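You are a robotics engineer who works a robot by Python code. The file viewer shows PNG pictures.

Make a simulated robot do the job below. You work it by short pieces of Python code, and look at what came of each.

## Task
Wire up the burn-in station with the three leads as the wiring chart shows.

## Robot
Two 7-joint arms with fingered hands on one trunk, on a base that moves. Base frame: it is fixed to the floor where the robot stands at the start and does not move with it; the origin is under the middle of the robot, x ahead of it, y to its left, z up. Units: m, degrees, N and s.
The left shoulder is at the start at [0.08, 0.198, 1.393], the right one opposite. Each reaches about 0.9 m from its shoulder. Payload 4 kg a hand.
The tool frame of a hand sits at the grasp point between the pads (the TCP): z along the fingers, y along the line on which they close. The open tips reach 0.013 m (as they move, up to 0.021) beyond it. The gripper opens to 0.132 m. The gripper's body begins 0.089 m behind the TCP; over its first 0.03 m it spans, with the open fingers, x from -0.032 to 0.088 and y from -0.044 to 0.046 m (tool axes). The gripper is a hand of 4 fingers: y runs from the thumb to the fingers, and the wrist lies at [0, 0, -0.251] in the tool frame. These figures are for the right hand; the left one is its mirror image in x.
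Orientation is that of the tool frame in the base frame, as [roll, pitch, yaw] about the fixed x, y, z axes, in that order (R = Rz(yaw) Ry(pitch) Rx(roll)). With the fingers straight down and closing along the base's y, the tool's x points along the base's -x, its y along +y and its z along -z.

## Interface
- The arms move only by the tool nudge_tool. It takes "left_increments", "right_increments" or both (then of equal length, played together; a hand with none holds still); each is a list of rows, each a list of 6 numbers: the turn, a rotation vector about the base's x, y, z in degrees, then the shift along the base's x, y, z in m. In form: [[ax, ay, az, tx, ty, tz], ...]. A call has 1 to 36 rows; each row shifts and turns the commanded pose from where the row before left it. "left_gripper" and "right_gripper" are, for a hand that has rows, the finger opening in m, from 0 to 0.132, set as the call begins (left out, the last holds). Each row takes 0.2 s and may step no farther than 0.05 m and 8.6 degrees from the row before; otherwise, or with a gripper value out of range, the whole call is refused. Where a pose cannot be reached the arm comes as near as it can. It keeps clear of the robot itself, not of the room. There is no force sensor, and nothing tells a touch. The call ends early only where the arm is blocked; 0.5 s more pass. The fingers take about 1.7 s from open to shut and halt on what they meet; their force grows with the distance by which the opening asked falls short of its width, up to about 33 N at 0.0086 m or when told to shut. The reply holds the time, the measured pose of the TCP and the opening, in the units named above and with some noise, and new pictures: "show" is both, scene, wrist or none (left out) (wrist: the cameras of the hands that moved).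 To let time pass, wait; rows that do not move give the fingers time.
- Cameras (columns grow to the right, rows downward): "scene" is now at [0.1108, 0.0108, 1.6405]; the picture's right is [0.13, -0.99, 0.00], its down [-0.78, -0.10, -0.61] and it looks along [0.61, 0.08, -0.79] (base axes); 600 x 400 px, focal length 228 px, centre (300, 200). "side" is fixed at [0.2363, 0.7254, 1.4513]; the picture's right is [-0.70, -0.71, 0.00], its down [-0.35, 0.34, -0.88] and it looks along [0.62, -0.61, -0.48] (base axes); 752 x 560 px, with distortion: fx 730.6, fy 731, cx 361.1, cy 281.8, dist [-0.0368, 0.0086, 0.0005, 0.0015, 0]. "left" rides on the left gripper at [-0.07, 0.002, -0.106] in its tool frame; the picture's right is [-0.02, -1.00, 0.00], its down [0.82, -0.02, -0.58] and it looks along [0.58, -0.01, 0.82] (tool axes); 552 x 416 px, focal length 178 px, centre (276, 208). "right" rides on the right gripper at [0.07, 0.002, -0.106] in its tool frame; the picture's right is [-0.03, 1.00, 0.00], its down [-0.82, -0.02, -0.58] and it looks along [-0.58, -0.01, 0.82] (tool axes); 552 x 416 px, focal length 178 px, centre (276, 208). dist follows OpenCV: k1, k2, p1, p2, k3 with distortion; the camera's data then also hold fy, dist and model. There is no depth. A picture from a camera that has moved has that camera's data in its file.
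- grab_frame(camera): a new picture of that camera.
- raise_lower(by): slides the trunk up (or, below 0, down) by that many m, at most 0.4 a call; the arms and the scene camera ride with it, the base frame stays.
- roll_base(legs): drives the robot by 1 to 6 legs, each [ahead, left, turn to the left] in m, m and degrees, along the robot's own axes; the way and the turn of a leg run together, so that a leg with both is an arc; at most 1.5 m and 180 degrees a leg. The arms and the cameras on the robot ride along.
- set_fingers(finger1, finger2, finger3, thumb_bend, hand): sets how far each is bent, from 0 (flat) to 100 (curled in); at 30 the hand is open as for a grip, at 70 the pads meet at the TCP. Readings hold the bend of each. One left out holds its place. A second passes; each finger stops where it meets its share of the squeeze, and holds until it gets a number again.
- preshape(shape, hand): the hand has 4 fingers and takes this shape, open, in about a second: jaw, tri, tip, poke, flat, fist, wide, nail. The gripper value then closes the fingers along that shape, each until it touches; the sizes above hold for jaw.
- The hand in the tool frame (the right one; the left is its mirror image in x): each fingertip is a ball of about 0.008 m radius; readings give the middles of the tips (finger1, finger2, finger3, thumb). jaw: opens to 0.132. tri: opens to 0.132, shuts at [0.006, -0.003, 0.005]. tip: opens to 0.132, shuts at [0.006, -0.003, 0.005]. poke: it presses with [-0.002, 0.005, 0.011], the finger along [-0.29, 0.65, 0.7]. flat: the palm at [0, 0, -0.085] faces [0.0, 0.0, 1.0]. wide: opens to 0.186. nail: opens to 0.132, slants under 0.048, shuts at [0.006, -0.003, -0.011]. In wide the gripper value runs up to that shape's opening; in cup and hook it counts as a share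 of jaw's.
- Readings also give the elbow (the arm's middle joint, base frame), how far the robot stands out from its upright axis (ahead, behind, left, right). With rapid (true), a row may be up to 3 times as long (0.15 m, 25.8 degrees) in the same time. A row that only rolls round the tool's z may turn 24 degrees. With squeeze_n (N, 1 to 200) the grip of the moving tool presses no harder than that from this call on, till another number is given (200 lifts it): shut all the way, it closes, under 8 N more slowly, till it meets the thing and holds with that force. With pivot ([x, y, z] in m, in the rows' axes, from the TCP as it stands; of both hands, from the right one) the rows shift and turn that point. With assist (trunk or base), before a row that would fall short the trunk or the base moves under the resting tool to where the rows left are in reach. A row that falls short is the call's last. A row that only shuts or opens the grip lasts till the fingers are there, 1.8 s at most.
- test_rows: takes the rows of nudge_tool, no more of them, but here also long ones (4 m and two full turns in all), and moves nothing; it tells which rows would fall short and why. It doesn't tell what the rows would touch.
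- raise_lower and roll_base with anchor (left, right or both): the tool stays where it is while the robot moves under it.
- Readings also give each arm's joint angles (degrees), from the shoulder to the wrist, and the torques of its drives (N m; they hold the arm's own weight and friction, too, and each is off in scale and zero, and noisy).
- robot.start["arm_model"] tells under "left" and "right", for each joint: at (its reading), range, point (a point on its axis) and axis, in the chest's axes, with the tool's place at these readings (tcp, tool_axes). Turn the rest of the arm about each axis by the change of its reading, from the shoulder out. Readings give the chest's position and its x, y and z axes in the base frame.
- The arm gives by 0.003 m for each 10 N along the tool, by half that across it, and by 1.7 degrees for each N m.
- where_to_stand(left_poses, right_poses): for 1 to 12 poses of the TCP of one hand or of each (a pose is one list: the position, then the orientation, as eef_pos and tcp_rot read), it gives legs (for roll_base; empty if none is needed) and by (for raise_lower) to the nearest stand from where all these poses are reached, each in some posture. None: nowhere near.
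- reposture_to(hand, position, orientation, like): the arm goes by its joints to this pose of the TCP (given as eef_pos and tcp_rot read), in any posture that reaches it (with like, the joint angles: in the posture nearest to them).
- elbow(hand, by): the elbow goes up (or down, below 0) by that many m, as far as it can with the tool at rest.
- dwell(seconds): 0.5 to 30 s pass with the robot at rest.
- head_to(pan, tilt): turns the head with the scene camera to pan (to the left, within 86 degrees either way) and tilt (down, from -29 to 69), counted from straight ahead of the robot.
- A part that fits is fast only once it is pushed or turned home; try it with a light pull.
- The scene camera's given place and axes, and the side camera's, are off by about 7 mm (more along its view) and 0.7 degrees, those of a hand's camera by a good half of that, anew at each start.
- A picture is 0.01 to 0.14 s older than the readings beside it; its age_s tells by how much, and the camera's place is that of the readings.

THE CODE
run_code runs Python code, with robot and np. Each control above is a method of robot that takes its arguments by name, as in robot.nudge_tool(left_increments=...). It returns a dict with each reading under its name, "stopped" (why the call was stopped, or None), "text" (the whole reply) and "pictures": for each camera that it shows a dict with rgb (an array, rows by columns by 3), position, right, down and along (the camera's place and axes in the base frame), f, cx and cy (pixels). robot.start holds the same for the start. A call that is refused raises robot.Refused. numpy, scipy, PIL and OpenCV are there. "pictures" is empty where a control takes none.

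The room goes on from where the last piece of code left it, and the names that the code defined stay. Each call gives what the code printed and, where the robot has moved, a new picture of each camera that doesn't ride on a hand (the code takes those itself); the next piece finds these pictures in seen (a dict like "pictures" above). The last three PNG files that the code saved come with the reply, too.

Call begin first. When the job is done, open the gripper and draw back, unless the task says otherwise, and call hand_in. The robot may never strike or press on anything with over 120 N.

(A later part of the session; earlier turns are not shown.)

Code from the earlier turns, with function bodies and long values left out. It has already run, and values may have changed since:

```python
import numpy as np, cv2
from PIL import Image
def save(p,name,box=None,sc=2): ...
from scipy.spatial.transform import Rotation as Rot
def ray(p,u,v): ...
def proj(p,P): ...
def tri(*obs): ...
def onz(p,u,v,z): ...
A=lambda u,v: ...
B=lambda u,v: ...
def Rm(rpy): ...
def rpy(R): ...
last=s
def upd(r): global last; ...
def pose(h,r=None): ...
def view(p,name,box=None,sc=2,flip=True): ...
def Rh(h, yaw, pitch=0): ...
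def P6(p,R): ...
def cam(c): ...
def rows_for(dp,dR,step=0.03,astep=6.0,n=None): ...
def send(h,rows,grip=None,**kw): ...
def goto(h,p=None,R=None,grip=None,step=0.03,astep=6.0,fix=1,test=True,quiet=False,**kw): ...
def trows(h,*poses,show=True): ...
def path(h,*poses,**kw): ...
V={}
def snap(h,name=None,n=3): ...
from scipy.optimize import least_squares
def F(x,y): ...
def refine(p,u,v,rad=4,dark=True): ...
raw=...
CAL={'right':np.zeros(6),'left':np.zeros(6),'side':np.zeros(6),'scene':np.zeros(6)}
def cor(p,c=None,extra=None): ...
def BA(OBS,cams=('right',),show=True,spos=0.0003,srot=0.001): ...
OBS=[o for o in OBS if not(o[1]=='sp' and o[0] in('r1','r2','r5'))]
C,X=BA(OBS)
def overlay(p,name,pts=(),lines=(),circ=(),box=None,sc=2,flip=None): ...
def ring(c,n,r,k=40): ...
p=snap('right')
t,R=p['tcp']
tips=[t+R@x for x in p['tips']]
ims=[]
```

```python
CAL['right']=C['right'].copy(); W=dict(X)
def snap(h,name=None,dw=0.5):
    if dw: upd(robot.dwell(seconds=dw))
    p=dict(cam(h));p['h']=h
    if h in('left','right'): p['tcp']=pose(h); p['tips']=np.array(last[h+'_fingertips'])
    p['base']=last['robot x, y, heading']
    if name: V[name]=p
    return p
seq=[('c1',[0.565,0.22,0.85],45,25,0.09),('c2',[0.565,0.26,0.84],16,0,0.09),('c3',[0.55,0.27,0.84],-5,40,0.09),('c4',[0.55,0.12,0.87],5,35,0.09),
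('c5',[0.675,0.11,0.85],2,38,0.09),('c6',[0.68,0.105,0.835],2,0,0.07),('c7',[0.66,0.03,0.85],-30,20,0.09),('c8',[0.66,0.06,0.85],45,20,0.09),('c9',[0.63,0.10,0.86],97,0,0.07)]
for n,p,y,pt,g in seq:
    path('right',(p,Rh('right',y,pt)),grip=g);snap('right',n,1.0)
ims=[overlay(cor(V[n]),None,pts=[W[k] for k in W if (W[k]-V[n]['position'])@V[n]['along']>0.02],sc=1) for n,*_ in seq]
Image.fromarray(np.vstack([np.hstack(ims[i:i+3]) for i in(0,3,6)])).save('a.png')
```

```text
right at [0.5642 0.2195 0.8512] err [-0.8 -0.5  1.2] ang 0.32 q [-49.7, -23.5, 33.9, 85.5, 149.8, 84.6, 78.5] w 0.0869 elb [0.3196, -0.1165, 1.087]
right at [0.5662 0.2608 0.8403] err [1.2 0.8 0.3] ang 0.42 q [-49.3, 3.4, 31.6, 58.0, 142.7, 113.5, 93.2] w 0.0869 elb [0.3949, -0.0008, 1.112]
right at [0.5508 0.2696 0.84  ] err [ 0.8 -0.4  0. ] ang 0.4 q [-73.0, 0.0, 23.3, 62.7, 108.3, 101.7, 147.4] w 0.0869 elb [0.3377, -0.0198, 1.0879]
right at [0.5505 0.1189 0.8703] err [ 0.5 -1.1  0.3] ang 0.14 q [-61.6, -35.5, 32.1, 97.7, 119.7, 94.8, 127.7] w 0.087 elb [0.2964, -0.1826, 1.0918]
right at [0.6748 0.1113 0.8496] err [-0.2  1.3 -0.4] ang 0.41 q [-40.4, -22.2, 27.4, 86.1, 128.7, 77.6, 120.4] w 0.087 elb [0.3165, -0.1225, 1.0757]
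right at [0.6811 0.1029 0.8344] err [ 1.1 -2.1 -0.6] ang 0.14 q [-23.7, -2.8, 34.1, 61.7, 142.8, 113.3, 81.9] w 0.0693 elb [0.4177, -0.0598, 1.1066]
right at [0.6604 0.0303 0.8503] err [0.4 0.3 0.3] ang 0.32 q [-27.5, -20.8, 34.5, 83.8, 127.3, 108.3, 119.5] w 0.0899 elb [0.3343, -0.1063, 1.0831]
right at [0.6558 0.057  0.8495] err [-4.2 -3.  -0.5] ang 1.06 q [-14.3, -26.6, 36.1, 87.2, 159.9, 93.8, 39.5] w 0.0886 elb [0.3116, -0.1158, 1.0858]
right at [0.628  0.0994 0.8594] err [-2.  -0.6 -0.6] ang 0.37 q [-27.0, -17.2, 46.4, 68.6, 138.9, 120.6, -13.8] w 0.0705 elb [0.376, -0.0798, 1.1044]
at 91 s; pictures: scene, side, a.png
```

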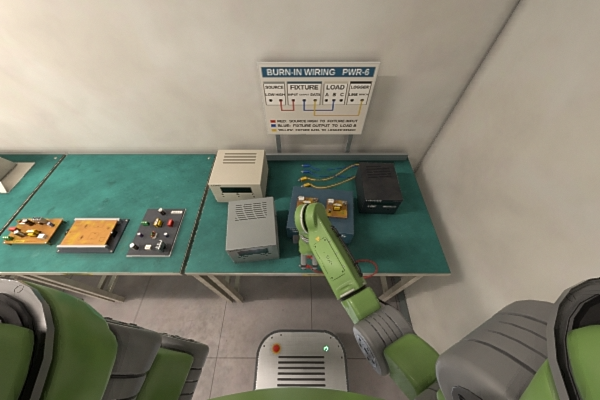

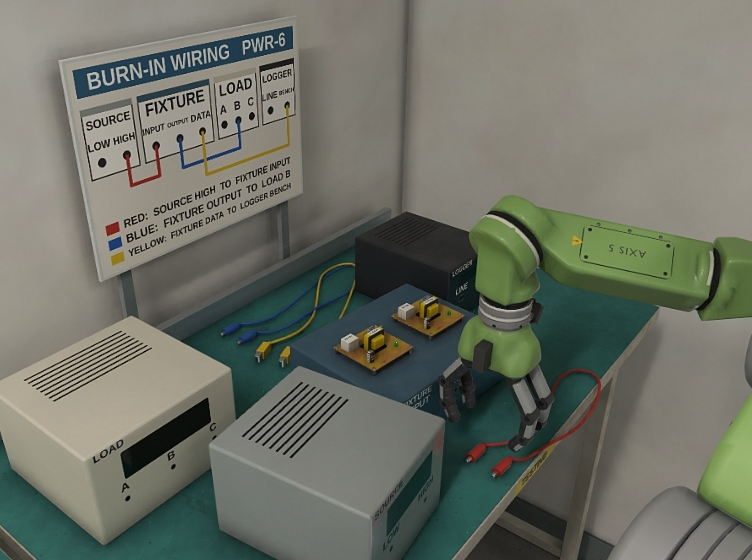

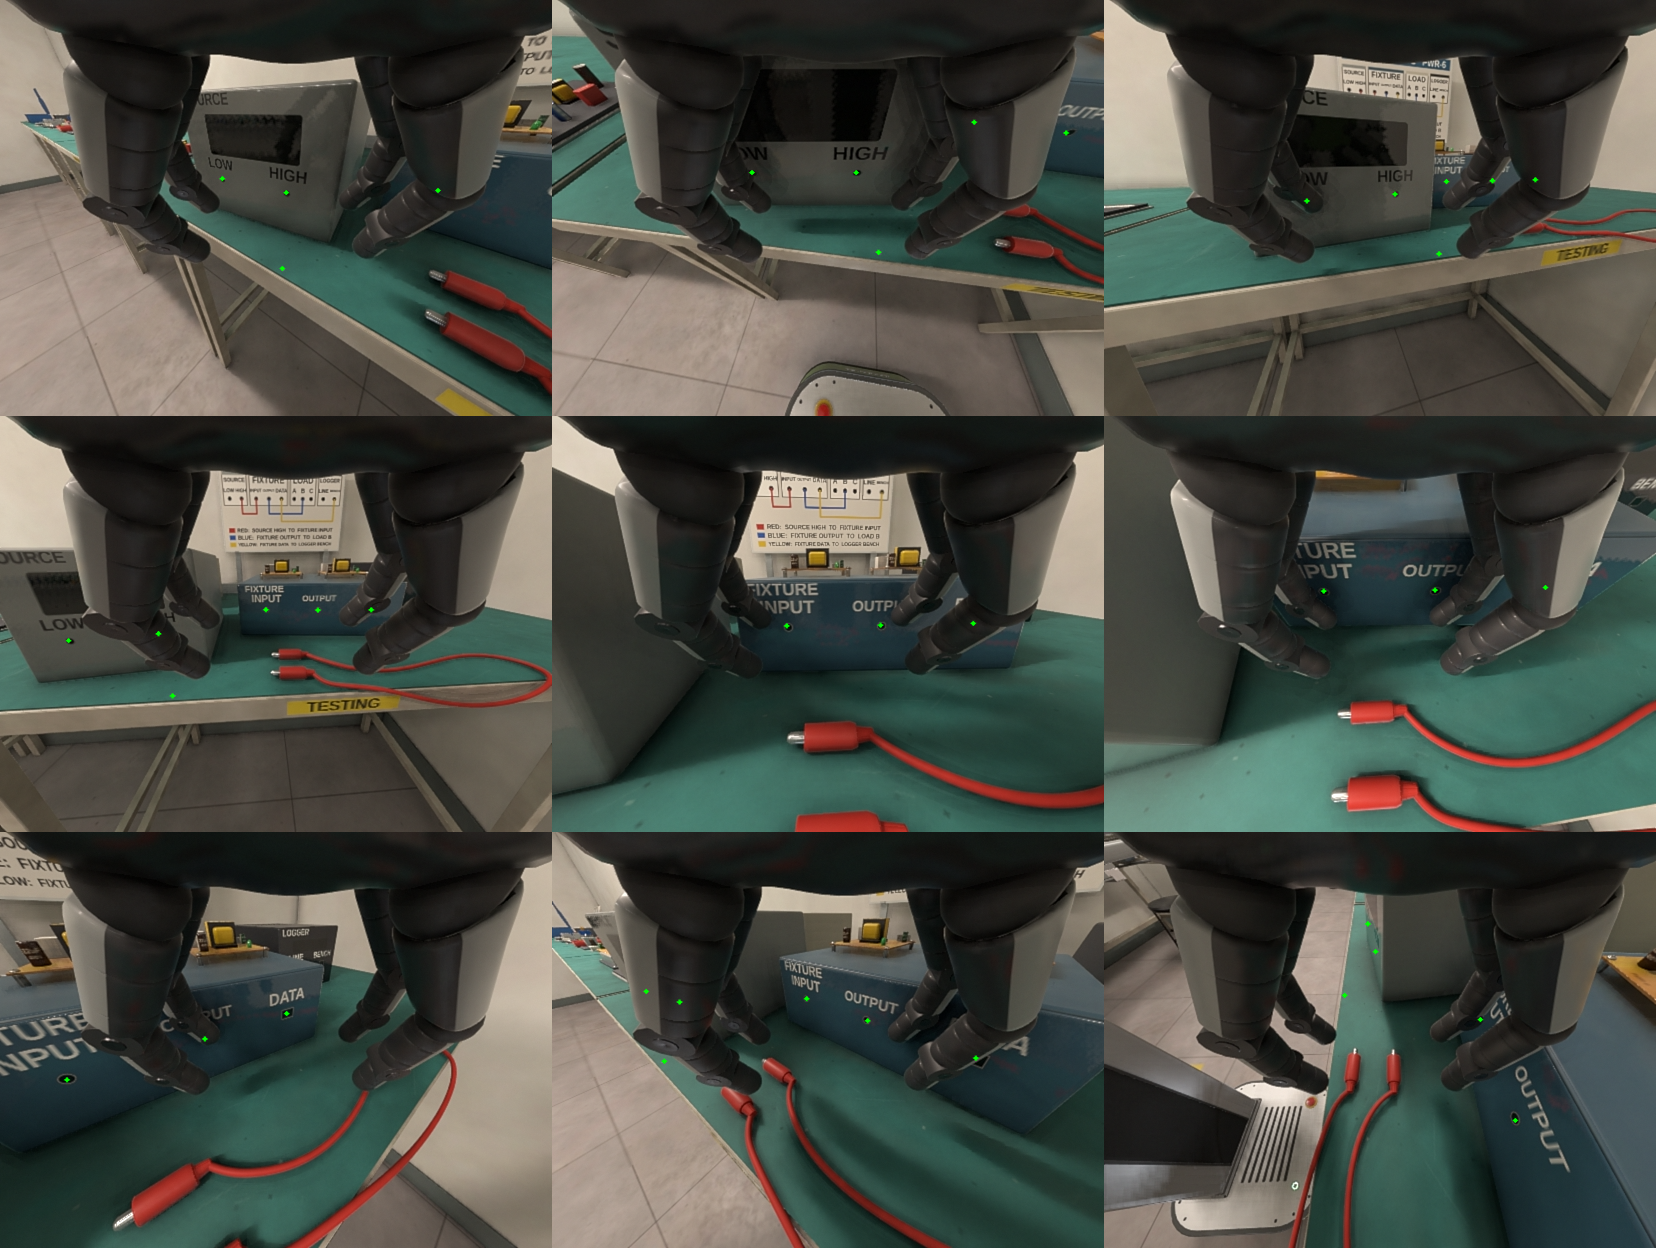

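```python
from scipy.ndimage import map_coordinates
from scipy.optimize import minimize
def dirv(a): return np.array([np.cos(np.radians(a)),np.sin(np.radians(a)),0.])
UP=np.array([0,0,1.])
YAW={'HIGH':15,'LOW':15,'INPUT':2,'OUTPUT':2,'DATA':2}
def rect(p,c,ex,ey,hw=0.012,hh=None,res=0.0001):
    hh=hh or hw
    xs=np.arange(-hw,hw+1e-9,res);ys=np.arange(-hh,hh+1e-9,res)
    P=c+xs[None,:,None]*ex+ys[:,None,None]*ey
    uv=proj(p,P.reshape(-1,3)).reshape(len(ys),len(xs),2).astype(np.float32)-0.5
    return cv2.remap(p['rgb'],uv[...,0],uv[...,1],cv2.INTER_CUBIC)
def sock(p,c,yaw,rmax=0.0055):
    ex=dirv(yaw-90);ey=-UP
    im=rect(p,c,ex,ey);g=im.astype(np.float32).mean(2)
    t=np.linspace(0,2*np.pi,48,endpoint=False);rr=np.arange(3,rmax*1e4,2.)
    def cost(x):
        a=map_coordinates(g,[120+x[1]+rr[:,None]*np.sin(t),120+x[0]+rr[:,None]*np.cos(t)],order=1,mode='nearest')
        return a.var(1).mean()/a.var()
    best=min([(cost((i,j)),(i,j)) for i in range(-40,41,5) for j in range(-40,41,5)])
    so=minimize(cost,np.array(best[1],float)+0.1,method='Nelder-Mead',options={'xatol':0.1,'fatol':1e-4,'initial_simplex':np.array(best[1])+np.array([[0,0],[3,0],[0,3.]])})
    P=c+so.x[0]*1e-4*ex+so.x[1]*1e-4*ey
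    cv2.circle(im,(int(round(120+so.x[0])),int(round(120+so.x[1]))),2,(0,255,0),-1)
    return P,so.fun,im
vis={'c1':['HIGH','LOW'],'c2':['HIGH','LOW','OUTPUT'],'c3':['HIGH','INPUT'],'c4':['LOW','INPUT','OUTPUT'],'c5':['INPUT','OUTPUT'],'c6':['INPUT','OUTPUT'],'c7':['INPUT','DATA'],'c8':['INPUT','OUTPUT'],'c9':['OUTPUT']}
OBS=[];ims=[]
for vn,ks in vis.items():
    q=cor(V[vn])
    for k in ks:
        P,f,im=sock(q,W[k],YAW[k]);cv2.putText(im,f'{vn} {k} {f:.2f}',(3,15),0,0.5,(255,255,0));ims.append(im)
        if k!='DATA': OBS.append((vn,k,*proj(q,P),0.25))
def sheet(ims,name,nc=5):
    ims=list(ims)
    while len(ims)%nc: ims.append(ims[0]*0)
    Image.fromarray(np.vstack([np.hstack(ims[i:i+nc]) for i in range(0,len(ims),nc)])).save(name)
sheet(ims,'a.png')
C,X=BA(OBS,spos=0.0001,srot=0.0006)
```

```text
right [2.5011 2.1766 9.3471] [-0.3887  0.3817 -0.1775] sd [0.293  0.4426 0.4607] [0.1617 0.0757 0.0938]
HIGH [0.6067 0.2516 0.8457] sd [0.3572 0.2845 0.6067]
INPUT [0.7088 0.1493 0.8459] sd [0.4173 0.3426 0.7626]
LOW [0.5865 0.3294 0.8451] sd [0.4707 0.6353 0.8794]
OUTPUT [0.7106 0.0696 0.8459] sd [0.2648 0.2427 0.6669]
  res c5 INPUT [1.0444 1.4676]
  res c5 OUTPUT [0.3936 1.2911]
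  res c7 INPUT [-0.1162 -1.45  ]
at 91 s; pictures: a.png
```

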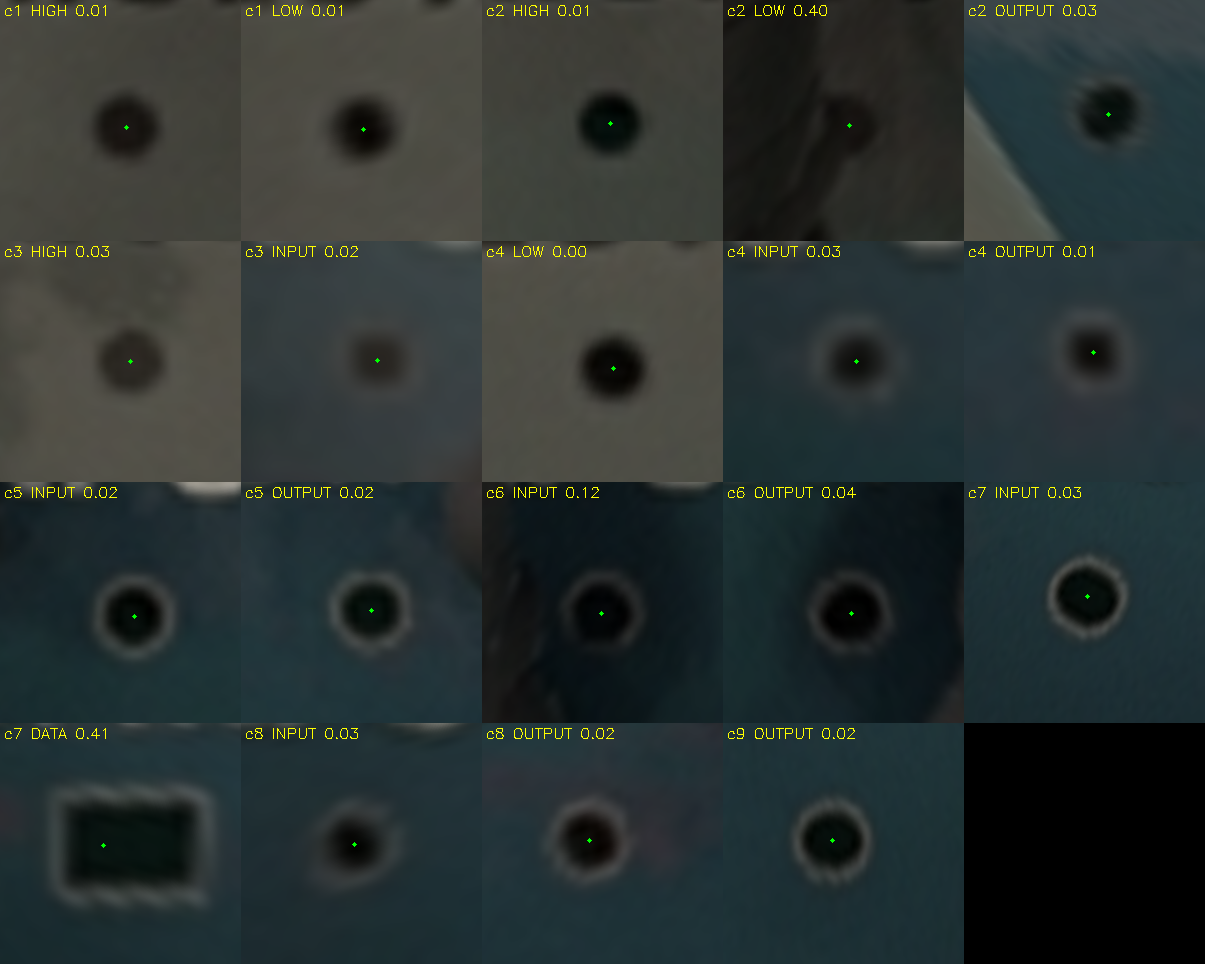

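```python
CAL['right']=C['right'].copy();W.update(X)
from scipy.spatial import ConvexHull
def colmap(rgb,col):
    a=rgb.astype(np.float32)
    if col=='red': return a[...,0]-(a[...,1]+a[...,2])/2
    if col=='blue': return a[...,2]-(a[...,1]*0.7+a[...,0]*0.3)
    if col=='yellow': return (a[...,0]*0.7+a[...,1]*0.3)-a[...,2]
def axis(yaw,el): return dirv(yaw)*np.cos(np.radians(el))+UP*np.sin(np.radians(el))
PL={'L':0.030,'r':0.007,'tip':0.0095}
def cylpts(f,d,L,r,k=48): return np.vstack([ring(f,d,r,k)[:-1],ring(f-d*L,d,r,k)[:-1]])
def hull_samples(uv,sp=1.0):
    H=uv[ConvexHull(uv).vertices];H=np.vstack([H,H[:1]])
    seg=np.linalg.norm(np.diff(H,axis=0),axis=1);cs=np.r_[0,np.cumsum(seg)]
    t=np.arange(0,cs[-1],sp);i=np.minimum(np.searchsorted(cs,t,side='right')-1,len(seg)-1)
    d=(H[i+1]-H[i])/seg[i,None]
    return H[i]+d*(t-cs[i])[:,None],np.stack([d[:,1],-d[:,0]],1)
def sdist(uv,E):
    eq=ConvexHull(uv).equations
    return (E@eq[:,:2].T+eq[:,2]).max(1)
def edges(p,cm,uv,rng=4,thr=25):
    S,N=hull_samples(uv);t=np.arange(-rng,rng+.01,0.25)
    Q=S[:,None]+t[None,:,None]*N[:,None]
    a=map_coordinates(cm,[Q[...,1]-0.5,Q[...,0]-0.5],order=1,mode='nearest')
    g=a[:,:-4]-a[:,4:];E=[]
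    for k in range(len(S)):
        j=g[k].argmax()
        if j==0 or j==g.shape[1]-1 or g[k,j]<thr*0.35 or a[k,-1]>0.5*a[k].max(): continue
        lo,hi=max(0,j-4),min(g.shape[1],j+5);w=np.clip(g[k,lo:hi]-0.5*g[k,j],0,None)
        E.append(S[k]+N[k]*(t[0]+0.25*((w*np.arange(lo,hi)).sum()/w.sum()+2)))
    return np.array(E).reshape(-1,2)
def fitplug(ps,col,f,yaw,el=0,free='xyzYE',prior=None,L=None,r=None,rngs=(6,4,3,3),excl=None):
    x=np.array(list(f)+[yaw,el,L or PL['L'],r or PL['r']],float);idx=['xyzYELr'.index(c) for c in free]
    sc=np.array([1e-3]*3+[2,2,1e-3,1e-3])
    cms=[colmap(p['rgb'],col) for p in ps]
    geo=lambda x:cylpts(x[:3],axis(x[3],x[4]),x[5],x[6])
    for rng in rngs:
        Es=[edges(p,cm,proj(p,geo(x)),rng) for p,cm in zip(ps,cms)]
        if excl: Es=[E[~excl(p,E)] for p,E in zip(ps,Es)]
        def res(z):
            y=x.copy();y[idx]=x[idx]+z*sc[idx];G=geo(y)
            rr=[sdist(proj(p,G),E) for p,E in zip(ps,Es) if len(E)]
            if prior: rr.append(np.atleast_1d(prior(y)))
            return np.concatenate(rr)
        so=least_squares(res,np.zeros(len(idx)),loss='soft_l1',f_scale=0.4,diff_step=None,jac='3-point')
        x[idx]+=so.x*sc[idx]
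    return x,Es,np.median(np.abs(so.fun))
def pluglines(x):
    d=axis(x[3],x[4]);f=x[:3]
    return [ring(f,d,x[6]),ring(f-d*x[5],d,x[6]),[f-d*(x[5]+0.01),f+d*PL['tip']],ring(f+d*(PL['tip']-0.0027),d,0.0027)]
def showplug(p,x,half=45,sc=6,extra=()):
    u,v=proj(p,x[:3]-axis(x[3],x[4])*0.01);u,v=int(u),int(v)
    return overlay(p,None,lines=pluglines(x)+list(extra),box=(u-half,v-half,u+half,v+half),sc=sc)
fa=tri((cor(V['r2']),*F(593,460)),(cor(V['r3']),*F(512,533)));fb=tri((cor(V['r2']),*F(493,458)),(cor(V['r3']),*F(504,659)));print(fa,fb)
psA=[cor(V[n]) for n in['c1','c5','c6','c7','c8','c9']];psB=[cor(V[n]) for n in['c1','c6','c9','c4']]
xa,E,m=fitplug(psA,'red',fa[0],97,0,'xyzYELr');print(xa,m)
xb,E,m=fitplug(psB,'red',fb[0],97,0,'xyzYELr');print(xb,m)
sheet([showplug(p,xa,50,4) for p in psA]+[showplug(p,xb,50,4) for p in psB],'a.png',4)
```

```text
(array([0.6383, 0.1283, 0.8044]), [0.0002, 0.0002]) (array([0.5989, 0.1256, 0.8038]), [0.0004, 0.0004])
[ 0.6372  0.1264  0.807  95.0671  1.5193  0.0267  0.0063] 0.5948940415988346
[ 0.5983  0.1238  0.8071 93.8711  0.0406  0.0265  0.0064] 0.29289684904879465
at 91 s; pictures: a.png
```

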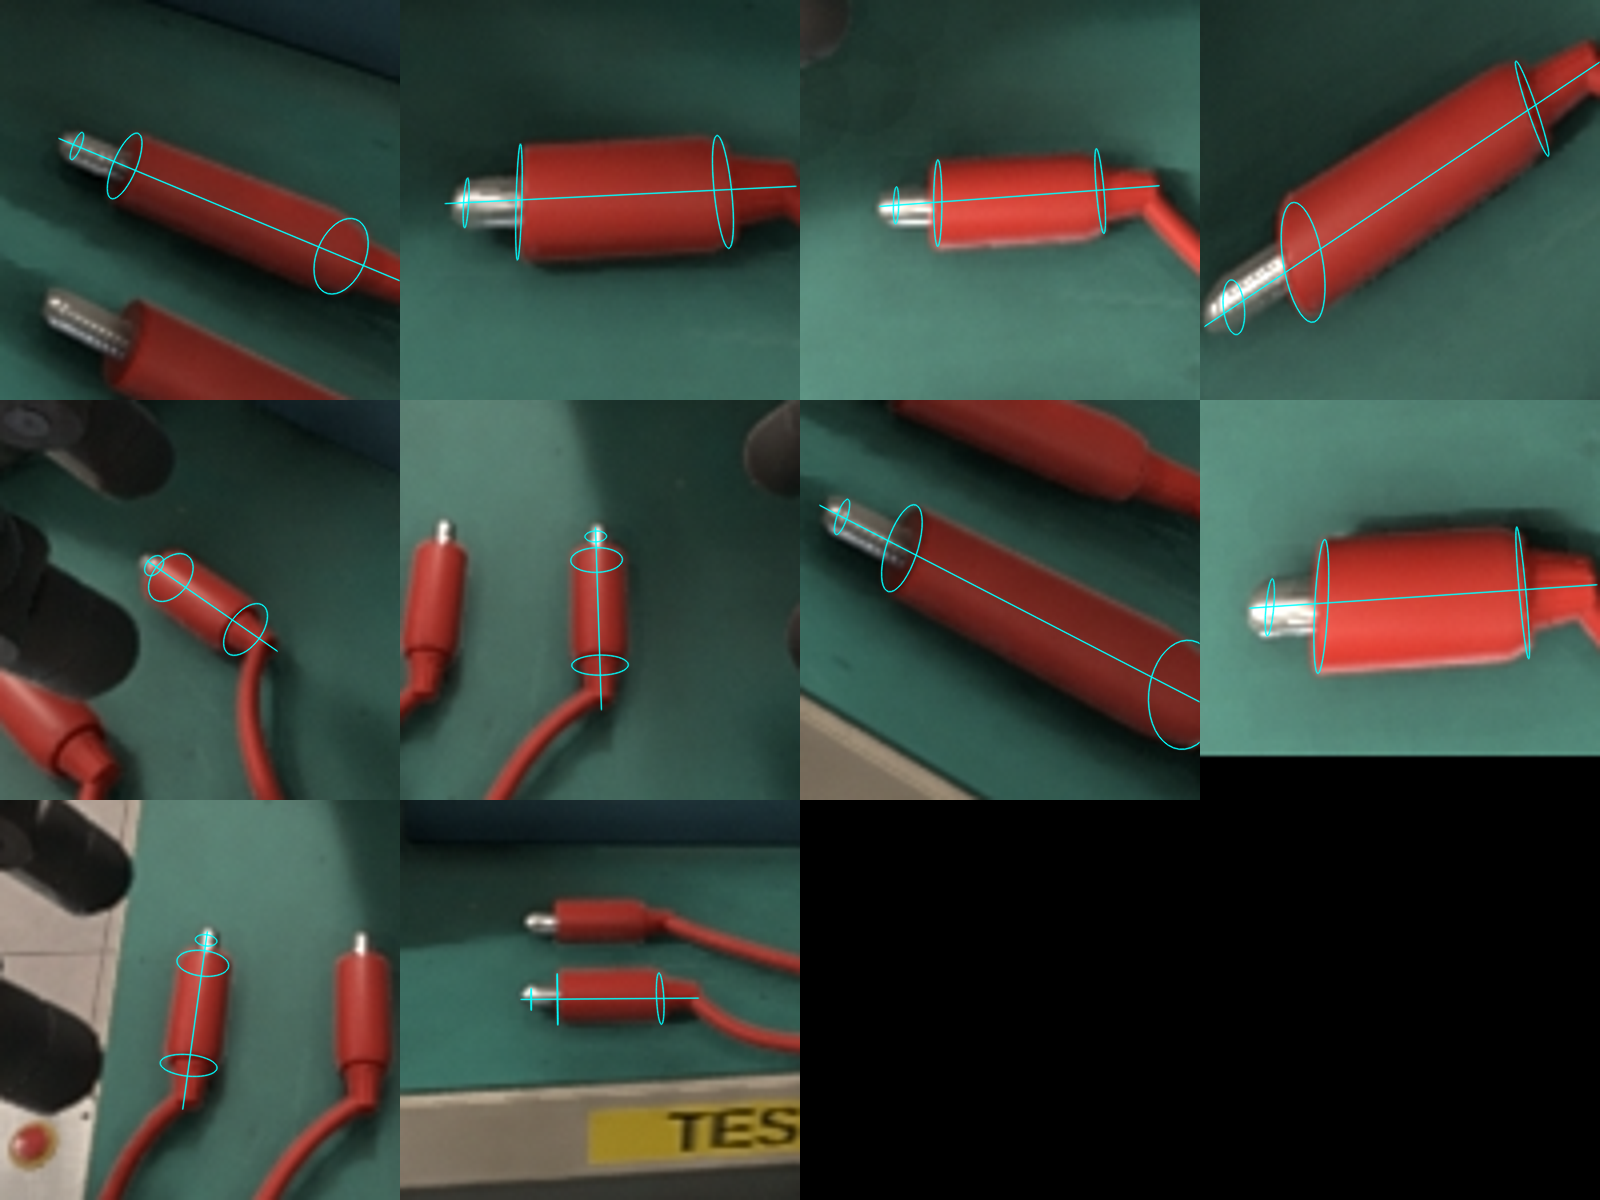

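```python
PL.update(L=0.0268,r=0.0064,tip=0.009);ZT=0.8005
def fine(h,p,R,tol=0.0004,atol=0.25,n=5,quiet=False,gain=1.0):
    for i in range(n+1):
        upd(robot.dwell(seconds=0.5))
        p1,R1=pose(h);e=np.array(p)-p1;rv=Rot.from_matrix(R@R1.T).as_rotvec(degrees=True)
        if (np.linalg.norm(e)<tol and np.linalg.norm(rv)<atol) or i==n: break
        if np.linalg.norm(e)>0.012: print('far off',e);break
        r=send(h,rows_for(e*gain,rv*gain,step=0.004,astep=2))
        if r['stopped']: break
    if not quiet: print(h,'fine',i,'err mm',-e*1000,'ang',-rv)
def FP(h): return np.array([-0.018 if h=='right' else 0.018,0,0.005])
def tcp_for(h,G,R): return np.array(G)-R@FP(h)
def tipsw(h): 
    t,R=pose(h);return np.array([t+R@np.array(x) for x in last[h+'_fingertips']])
R=Rh('right',95);G=xa[:3]-dirv(95)*0.0185;G[2]=0.8093
T=tcp_for('right',G,R)
path('right',(T+[0,0,0.03],R),grip=0.04)
r=upd(robot.set_fingers(finger1=53.5,finger2=63.5,finger3=63.5,thumb_bend=60,hand='right'))
print(r['right_fingertips'],r['right_bend'],r['right_grip_width'],r['right_shape'])
fine('right',T+[0,0,0.015],R)
p=cor(snap('right','g1'))
tw=tipsw('right');tw[:,2]=0.803
x,E,m=fitplug([p],'red',xa[:3],95,0,'xyY');print(x,m)
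overlay(p,'a.png',lines=[ring(t,UP,0.007) for t in tw]+pluglines(x),box=(180,90,360,250),sc=6);
```

```text
right at [0.6387 0.0909 0.8447] err [-1.657   0.8311  0.4   ] ang 0.51 q [-25.4, -15.0, 43.8, 66.7, 139.9, 117.9, -11.7] w 0.0395 elb [0.3808, -0.0768, 1.1013]
[[0.0173, 0.0359, 0.0057], [-0.0178, 0.02, 0.0056], [-0.0181, -0.0202, 0.0048], [0.0187, -0.0243, 0.0053]] [53.0, 63.0, 63.0, 60.0] 0.0453 fingers
far off [ 0.0025  0.0007 -0.0151]
right fine 0 err mm [-2.457  -0.6689 15.1   ] ang [-0.5068  0.056  -0.0004]
[ 0.6369  0.1266  0.807  93.5769  0.      0.0268  0.0064] 0.44133912533476405
at 95 s; pictures: scene, side, a.png
```

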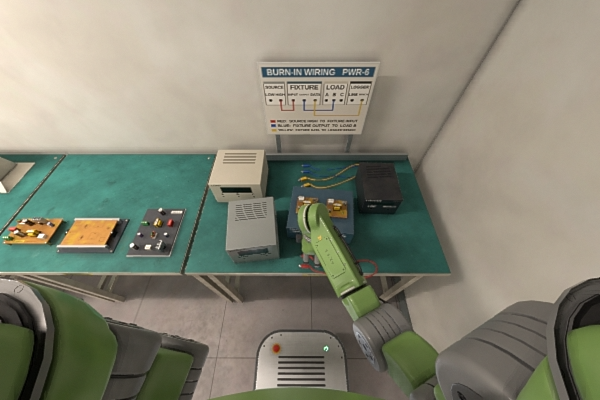

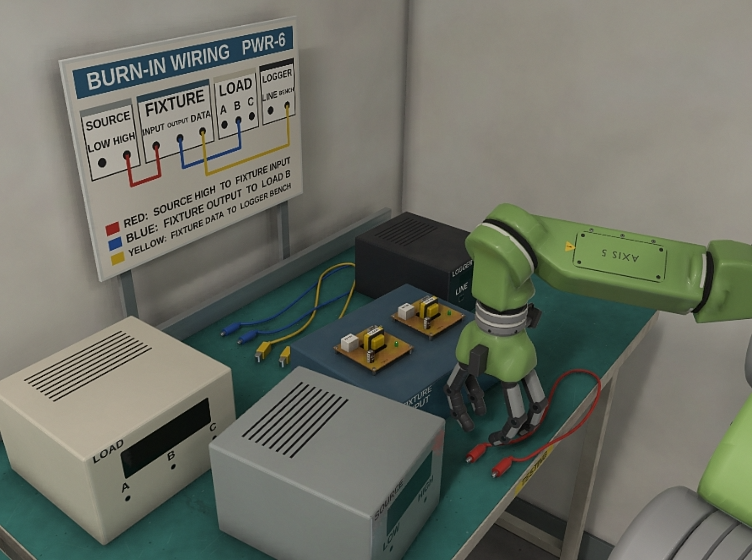

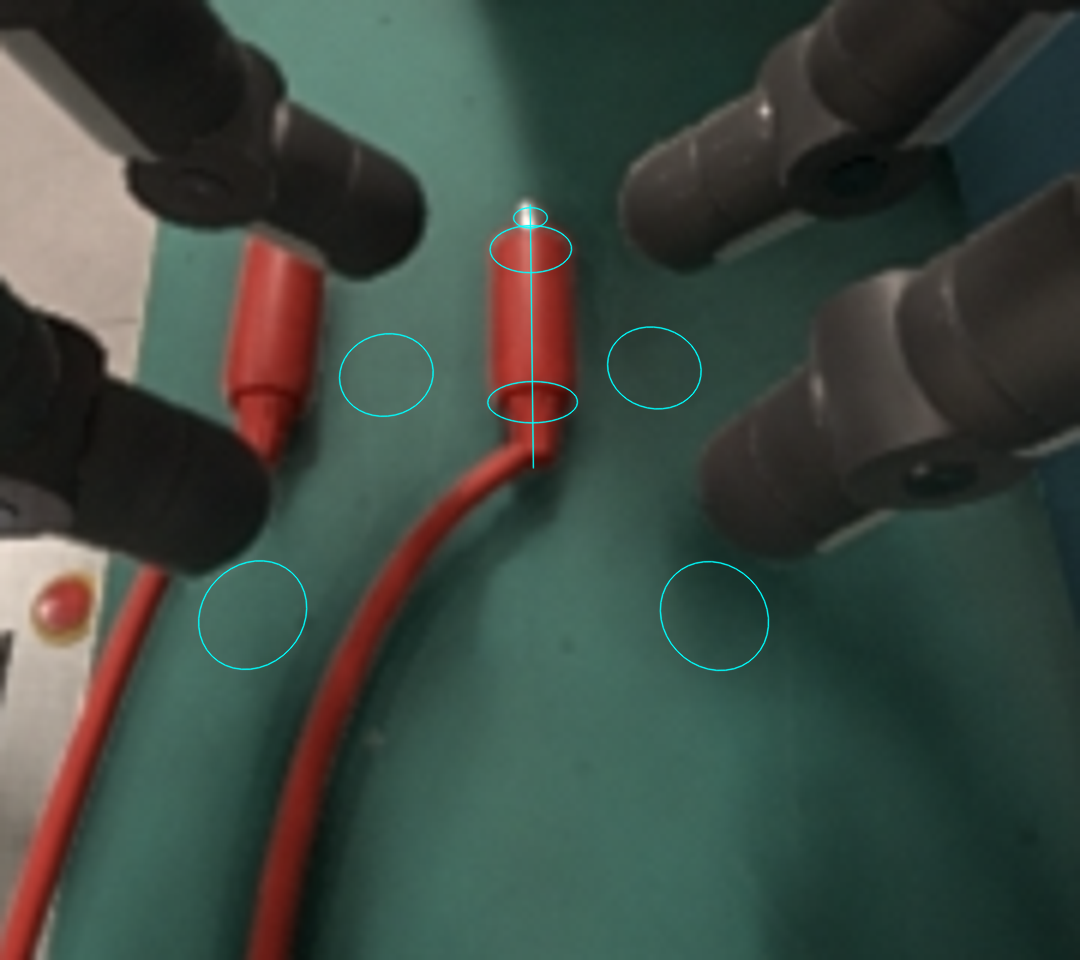

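```python
R=Rh('right',94.3);G=x[:3]-dirv(94.3)*0.0185;G[2]=0.8093
T=tcp_for('right',G,R)
goto('right',T+[0,0,0.012],R,step=0.008,fix=0)
fine('right',T+[0,0,0.012],R)
for dz in [0.005,0.002,0.0]:
    fine('right',T+[0,0,dz],R,n=2);print(last['right_fingertips'],last['right_joint torques'])
p=cor(snap('right','g2'))
x2,E,m=fitplug([p],'red',x[:3],94,0,'xyY');print(x2,m)
overlay(p,'a.png',lines=pluglines(x2),box=(200,120,340,250),sc=6);
```

```text
right at [0.6424 0.091  0.8281] err [2.787  0.7491 1.8   ] ang 0.37 q [-25.2, -13.5, 40.7, 65.8, 142.5, 113.4, -8.9] w 0.0453 elb [0.3817, -0.0774, 1.0965]
right fine 5 err mm [-0.213   0.9491  1.    ] ang [ 0.4846  0.2348 -0.4991]
right fine 2 err mm [-1.713  -0.3509  1.8   ] ang [-0.3135  0.178  -0.4005]
[[0.0173, 0.0359, 0.0057], [-0.0178, 0.02, 0.0056], [-0.0181, -0.0202, 0.0048], [0.0187, -0.0243, 0.0053]] [-0.25, 8.05, 9.61, 8.03, -0.16, -0.12, -0.04]
right fine 2 err mm [0.287  1.0491 0.5   ] ang [ 0.1227 -0.2914  0.1997]
[[0.0173, 0.0359, 0.0057], [-0.0178, 0.02, 0.0056], [-0.0181, -0.0202, 0.0048], [0.0187, -0.0243, 0.0053]] [-0.23, 7.99, 9.55, 8.06, -0.17, -0.11, -0.03]
right fine 2 err mm [-0.213  -0.0509 -0.1   ] ang [0.0997 0.0075 0.    ]
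[[0.0173, 0.0359, 0.0057], [-0.0189, 0.0191, 0.0043], [-0.0178, -0.0197, 0.0051], [0.0187, -0.0243, 0.0053]] [-0.14, 7.82, 8.77, 7.04, -0.34, -0.22, 0.01]
[ 0.6387  0.1262  0.807  94.0104  0.      0.0268  0.0064] 0.3022844047751505
at 110 s; pictures: scene, side, a.png
```

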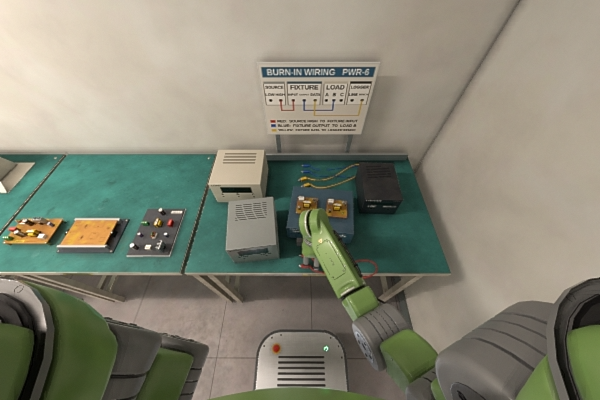

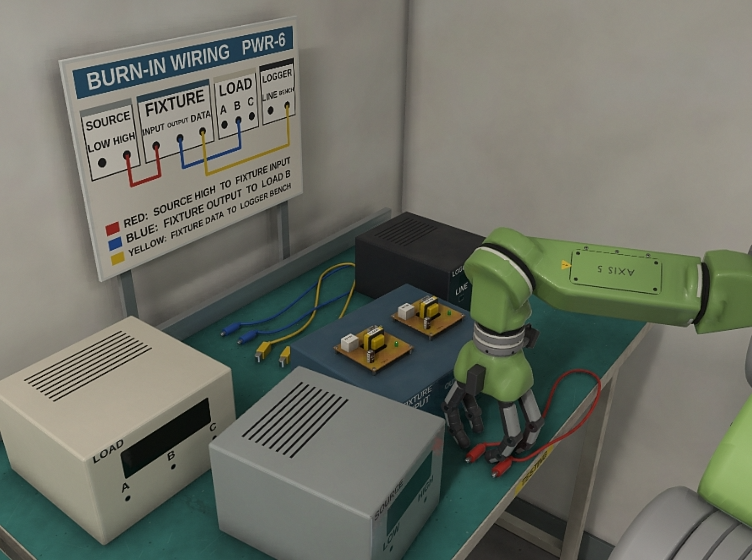

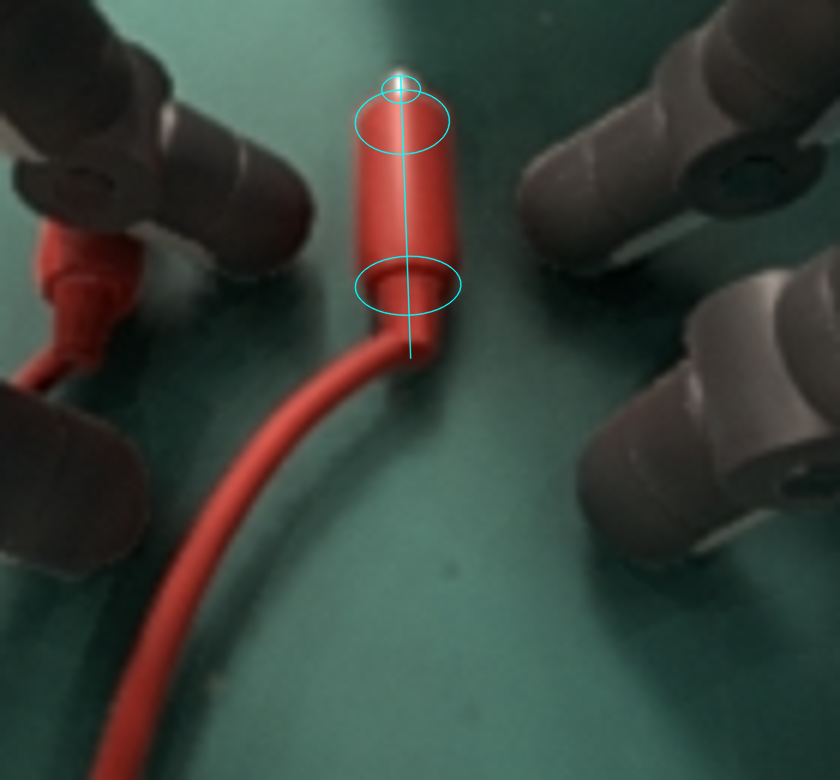

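```python
r=upd(robot.set_fingers(finger2=72,finger3=72,hand='right'))
print(r['right_fingertips'],r['right_bend'],r['right_joint torques'],r['right_eef_pos'])
p=cor(snap('right','g3'));i1=overlay(p,None,box=(200,120,340,250),sc=5)
send('right',[[0,0,0,0,0,0.005]]*6)
print(last['right_fingertips'],last['right_bend'],last['right_joint torques'],last['right_eef_pos'])
p=cor(snap('right','g4'));i2=overlay(p,None,box=(200,120,340,250),sc=5)
sheet([i1,i2],'a.png',2)
sd=cam('side');save(sd,'b.png',(400,360,600,520),5)
```

```text
[[0.0173, 0.0359, 0.0057], [-0.0173, 0.0089, 0.0051], [-0.0184, -0.0128, 0.0063], [0.0184, -0.0242, 0.0047]] [53.0, 69.0, 66.0, 60.0] [-0.42, 6.03, 7.97, 6.76, -0.14, -0.1, -0.08] [0.6405, 0.0906, 0.8164]
[[0.0173, 0.0359, 0.0057], [-0.0185, 0.0066, 0.0051], [-0.0181, -0.0152, 0.0075], [0.0184, -0.0242, 0.0047]] [53.0, 70.0, 65.0, 60.0] [-0.06, 8.28, 9.72, 7.78, -0.24, -0.02, -0.06] [0.6404, 0.0902, 0.8428]
at 114 s; pictures: scene, side, a.png, b.png
```

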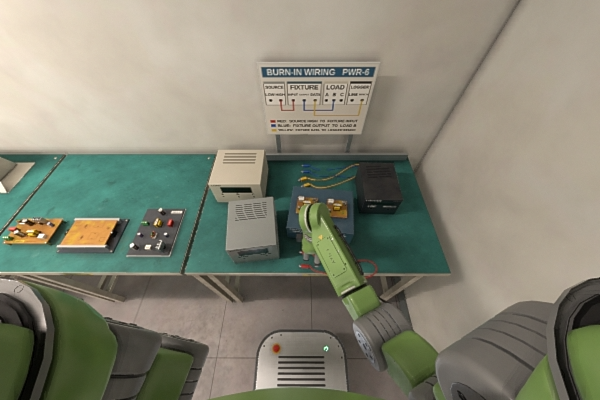

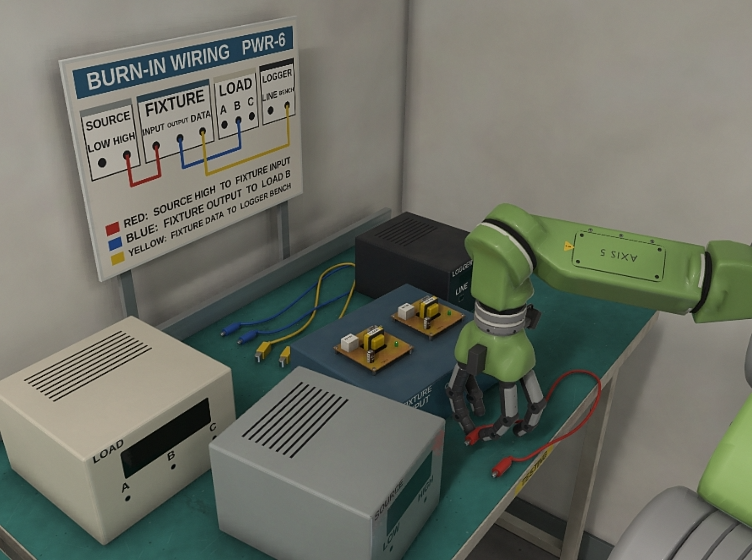

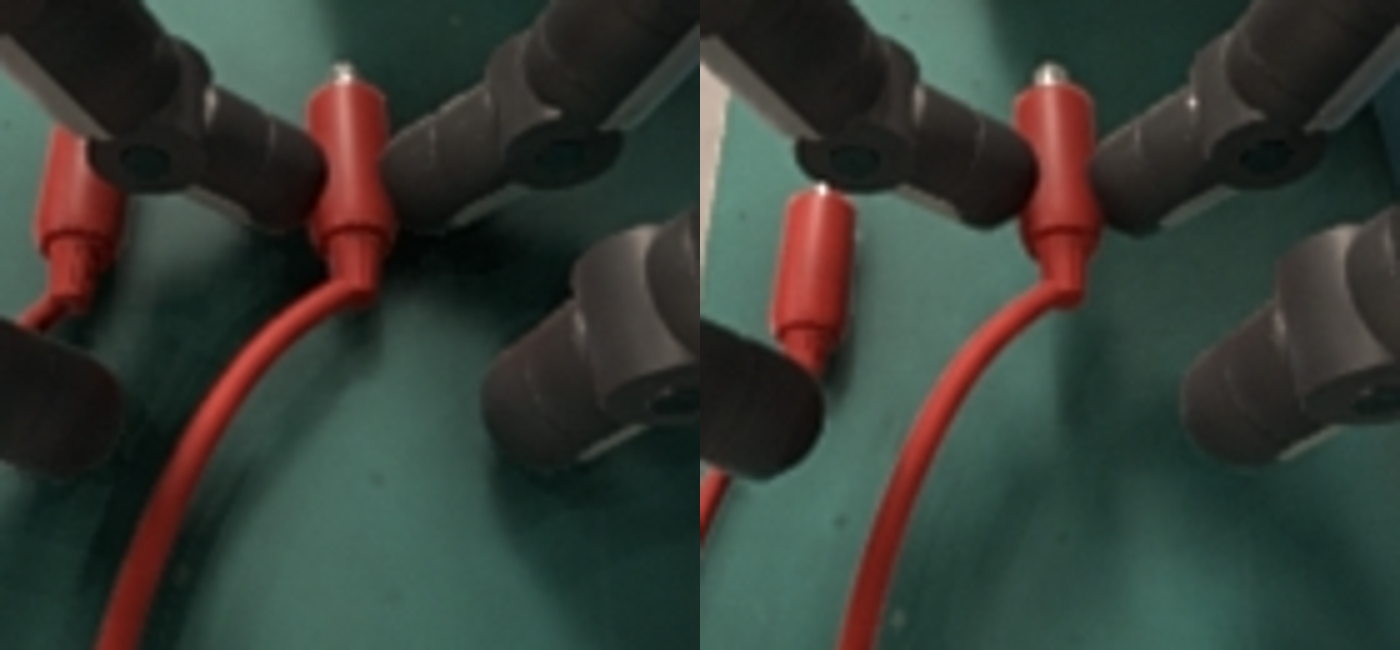

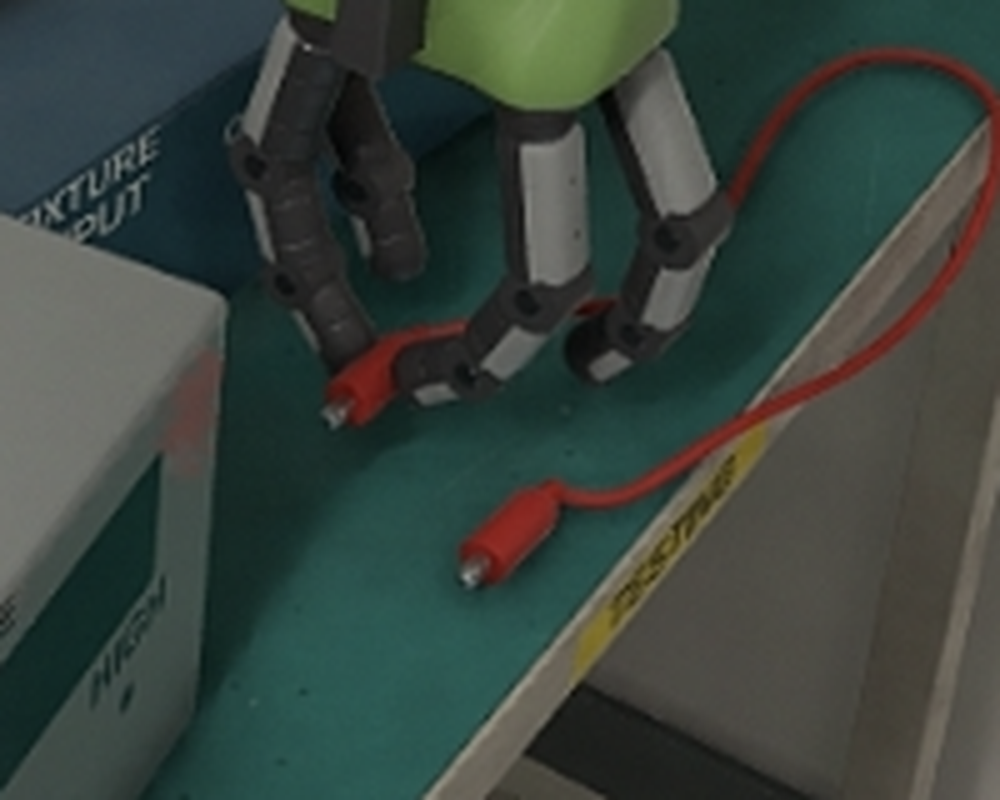

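```python
def tool_cam(p):
    # camera in the tool frame, turned so that x=forward(plug), z=up for a hanging hand
    h=p['h'];t,R=p['tcp'];M=Rh(h,0)@R.T
    q=dict(p);q['position']=M@(p['position']-t)
    for k in['right','down','along']: q[k]=M@p[k]
    return q
def fingexcl(p,E,rad=0.0095):
    M=Rh(p['h'],0);m=np.zeros(len(E),bool)
    for tp in p['tips'][1:3] if p['h']=='right' else p['tips'][1:3]:
        c=M@tp;u=proj(p,c);rr=rad/np.linalg.norm(c-p['position'])*p['f']
        m|=np.linalg.norm(E-u,axis=1)<rr
    return m
def inhand(name,col,x0=None,free='xyzYE'):
    q=tool_cam(cor(V[name]))
    if x0 is None:
        mid=Rh(q['h'],0)@q['tips'][1:3].mean(0);x0=np.r_[mid+[0.0185,0,-0.002],0,0]
    x,E,m=fitplug([q],col,x0[:3],x0[3],x0[4],free,excl=fingexcl,rngs=(4,3,3))
    print(name,'front mm',x[:3]*1000,'yaw,el',x[3:5],'res',round(m,2),len(E[0]),'tip',(x[:3]+axis(x[3],x[4])*0.009)*1000)
    im=showplug(q,x,35,8);u,v=proj(q,x[:3]-axis(x[3],x[4])*0.01);u,v=int(u),int(v)
    for e in E[0]: cv2.circle(im,(int(559-(e[0]-u+35)*8),int(559-(e[1]-v+35)*8)),1,(255,255,0),-1)
    return x,im
x,i0=inhand('g2','red',np.r_[0.036,0.001,-0.007,0,0]);print('expected',Rh('right',0)@V['g2']['tcp'][1].T@(x2[:3]-V['g2']['tcp'][0]))
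x,i1=inhand('g3','red');x,i2=inhand('g4','red')
snap('right','g5',3.0);print(last['right_fingertips'])
x,i3=inhand('g5','red')
sheet([i0,i1,i2,i3],'a.png',2)
```

```text
g2 front mm [ 39.4044  -1.3627 -11.2986] yaw,el [ 0.0909 -0.3866] res 0.25 88 tip [ 48.4042  -1.3484 -11.3593]
expected [ 0.036  -0.0012 -0.0074]
g3 front mm [ 38.718   -2.548  -12.6503] yaw,el [0.385  0.0353] res 0.15 43 tip [ 47.7178  -2.4876 -12.6447]
g4 front mm [ 40.2167  -3.8164 -11.8264] yaw,el [2.3961 2.7489] res 0.15 43 tip [ 49.1984  -3.4406 -11.3947]
[[0.0173, 0.0359, 0.0057], [-0.0185, 0.0066, 0.0051], [-0.0181, -0.0152, 0.0075], [0.0184, -0.0242, 0.0047]]
g5 front mm [ 40.2302  -3.8136 -11.8899] yaw,el [2.6613 3.3348] res 0.15 43 tip [ 49.2053  -3.3964 -11.3664]
at 117 s; pictures: scene, side, a.png
```

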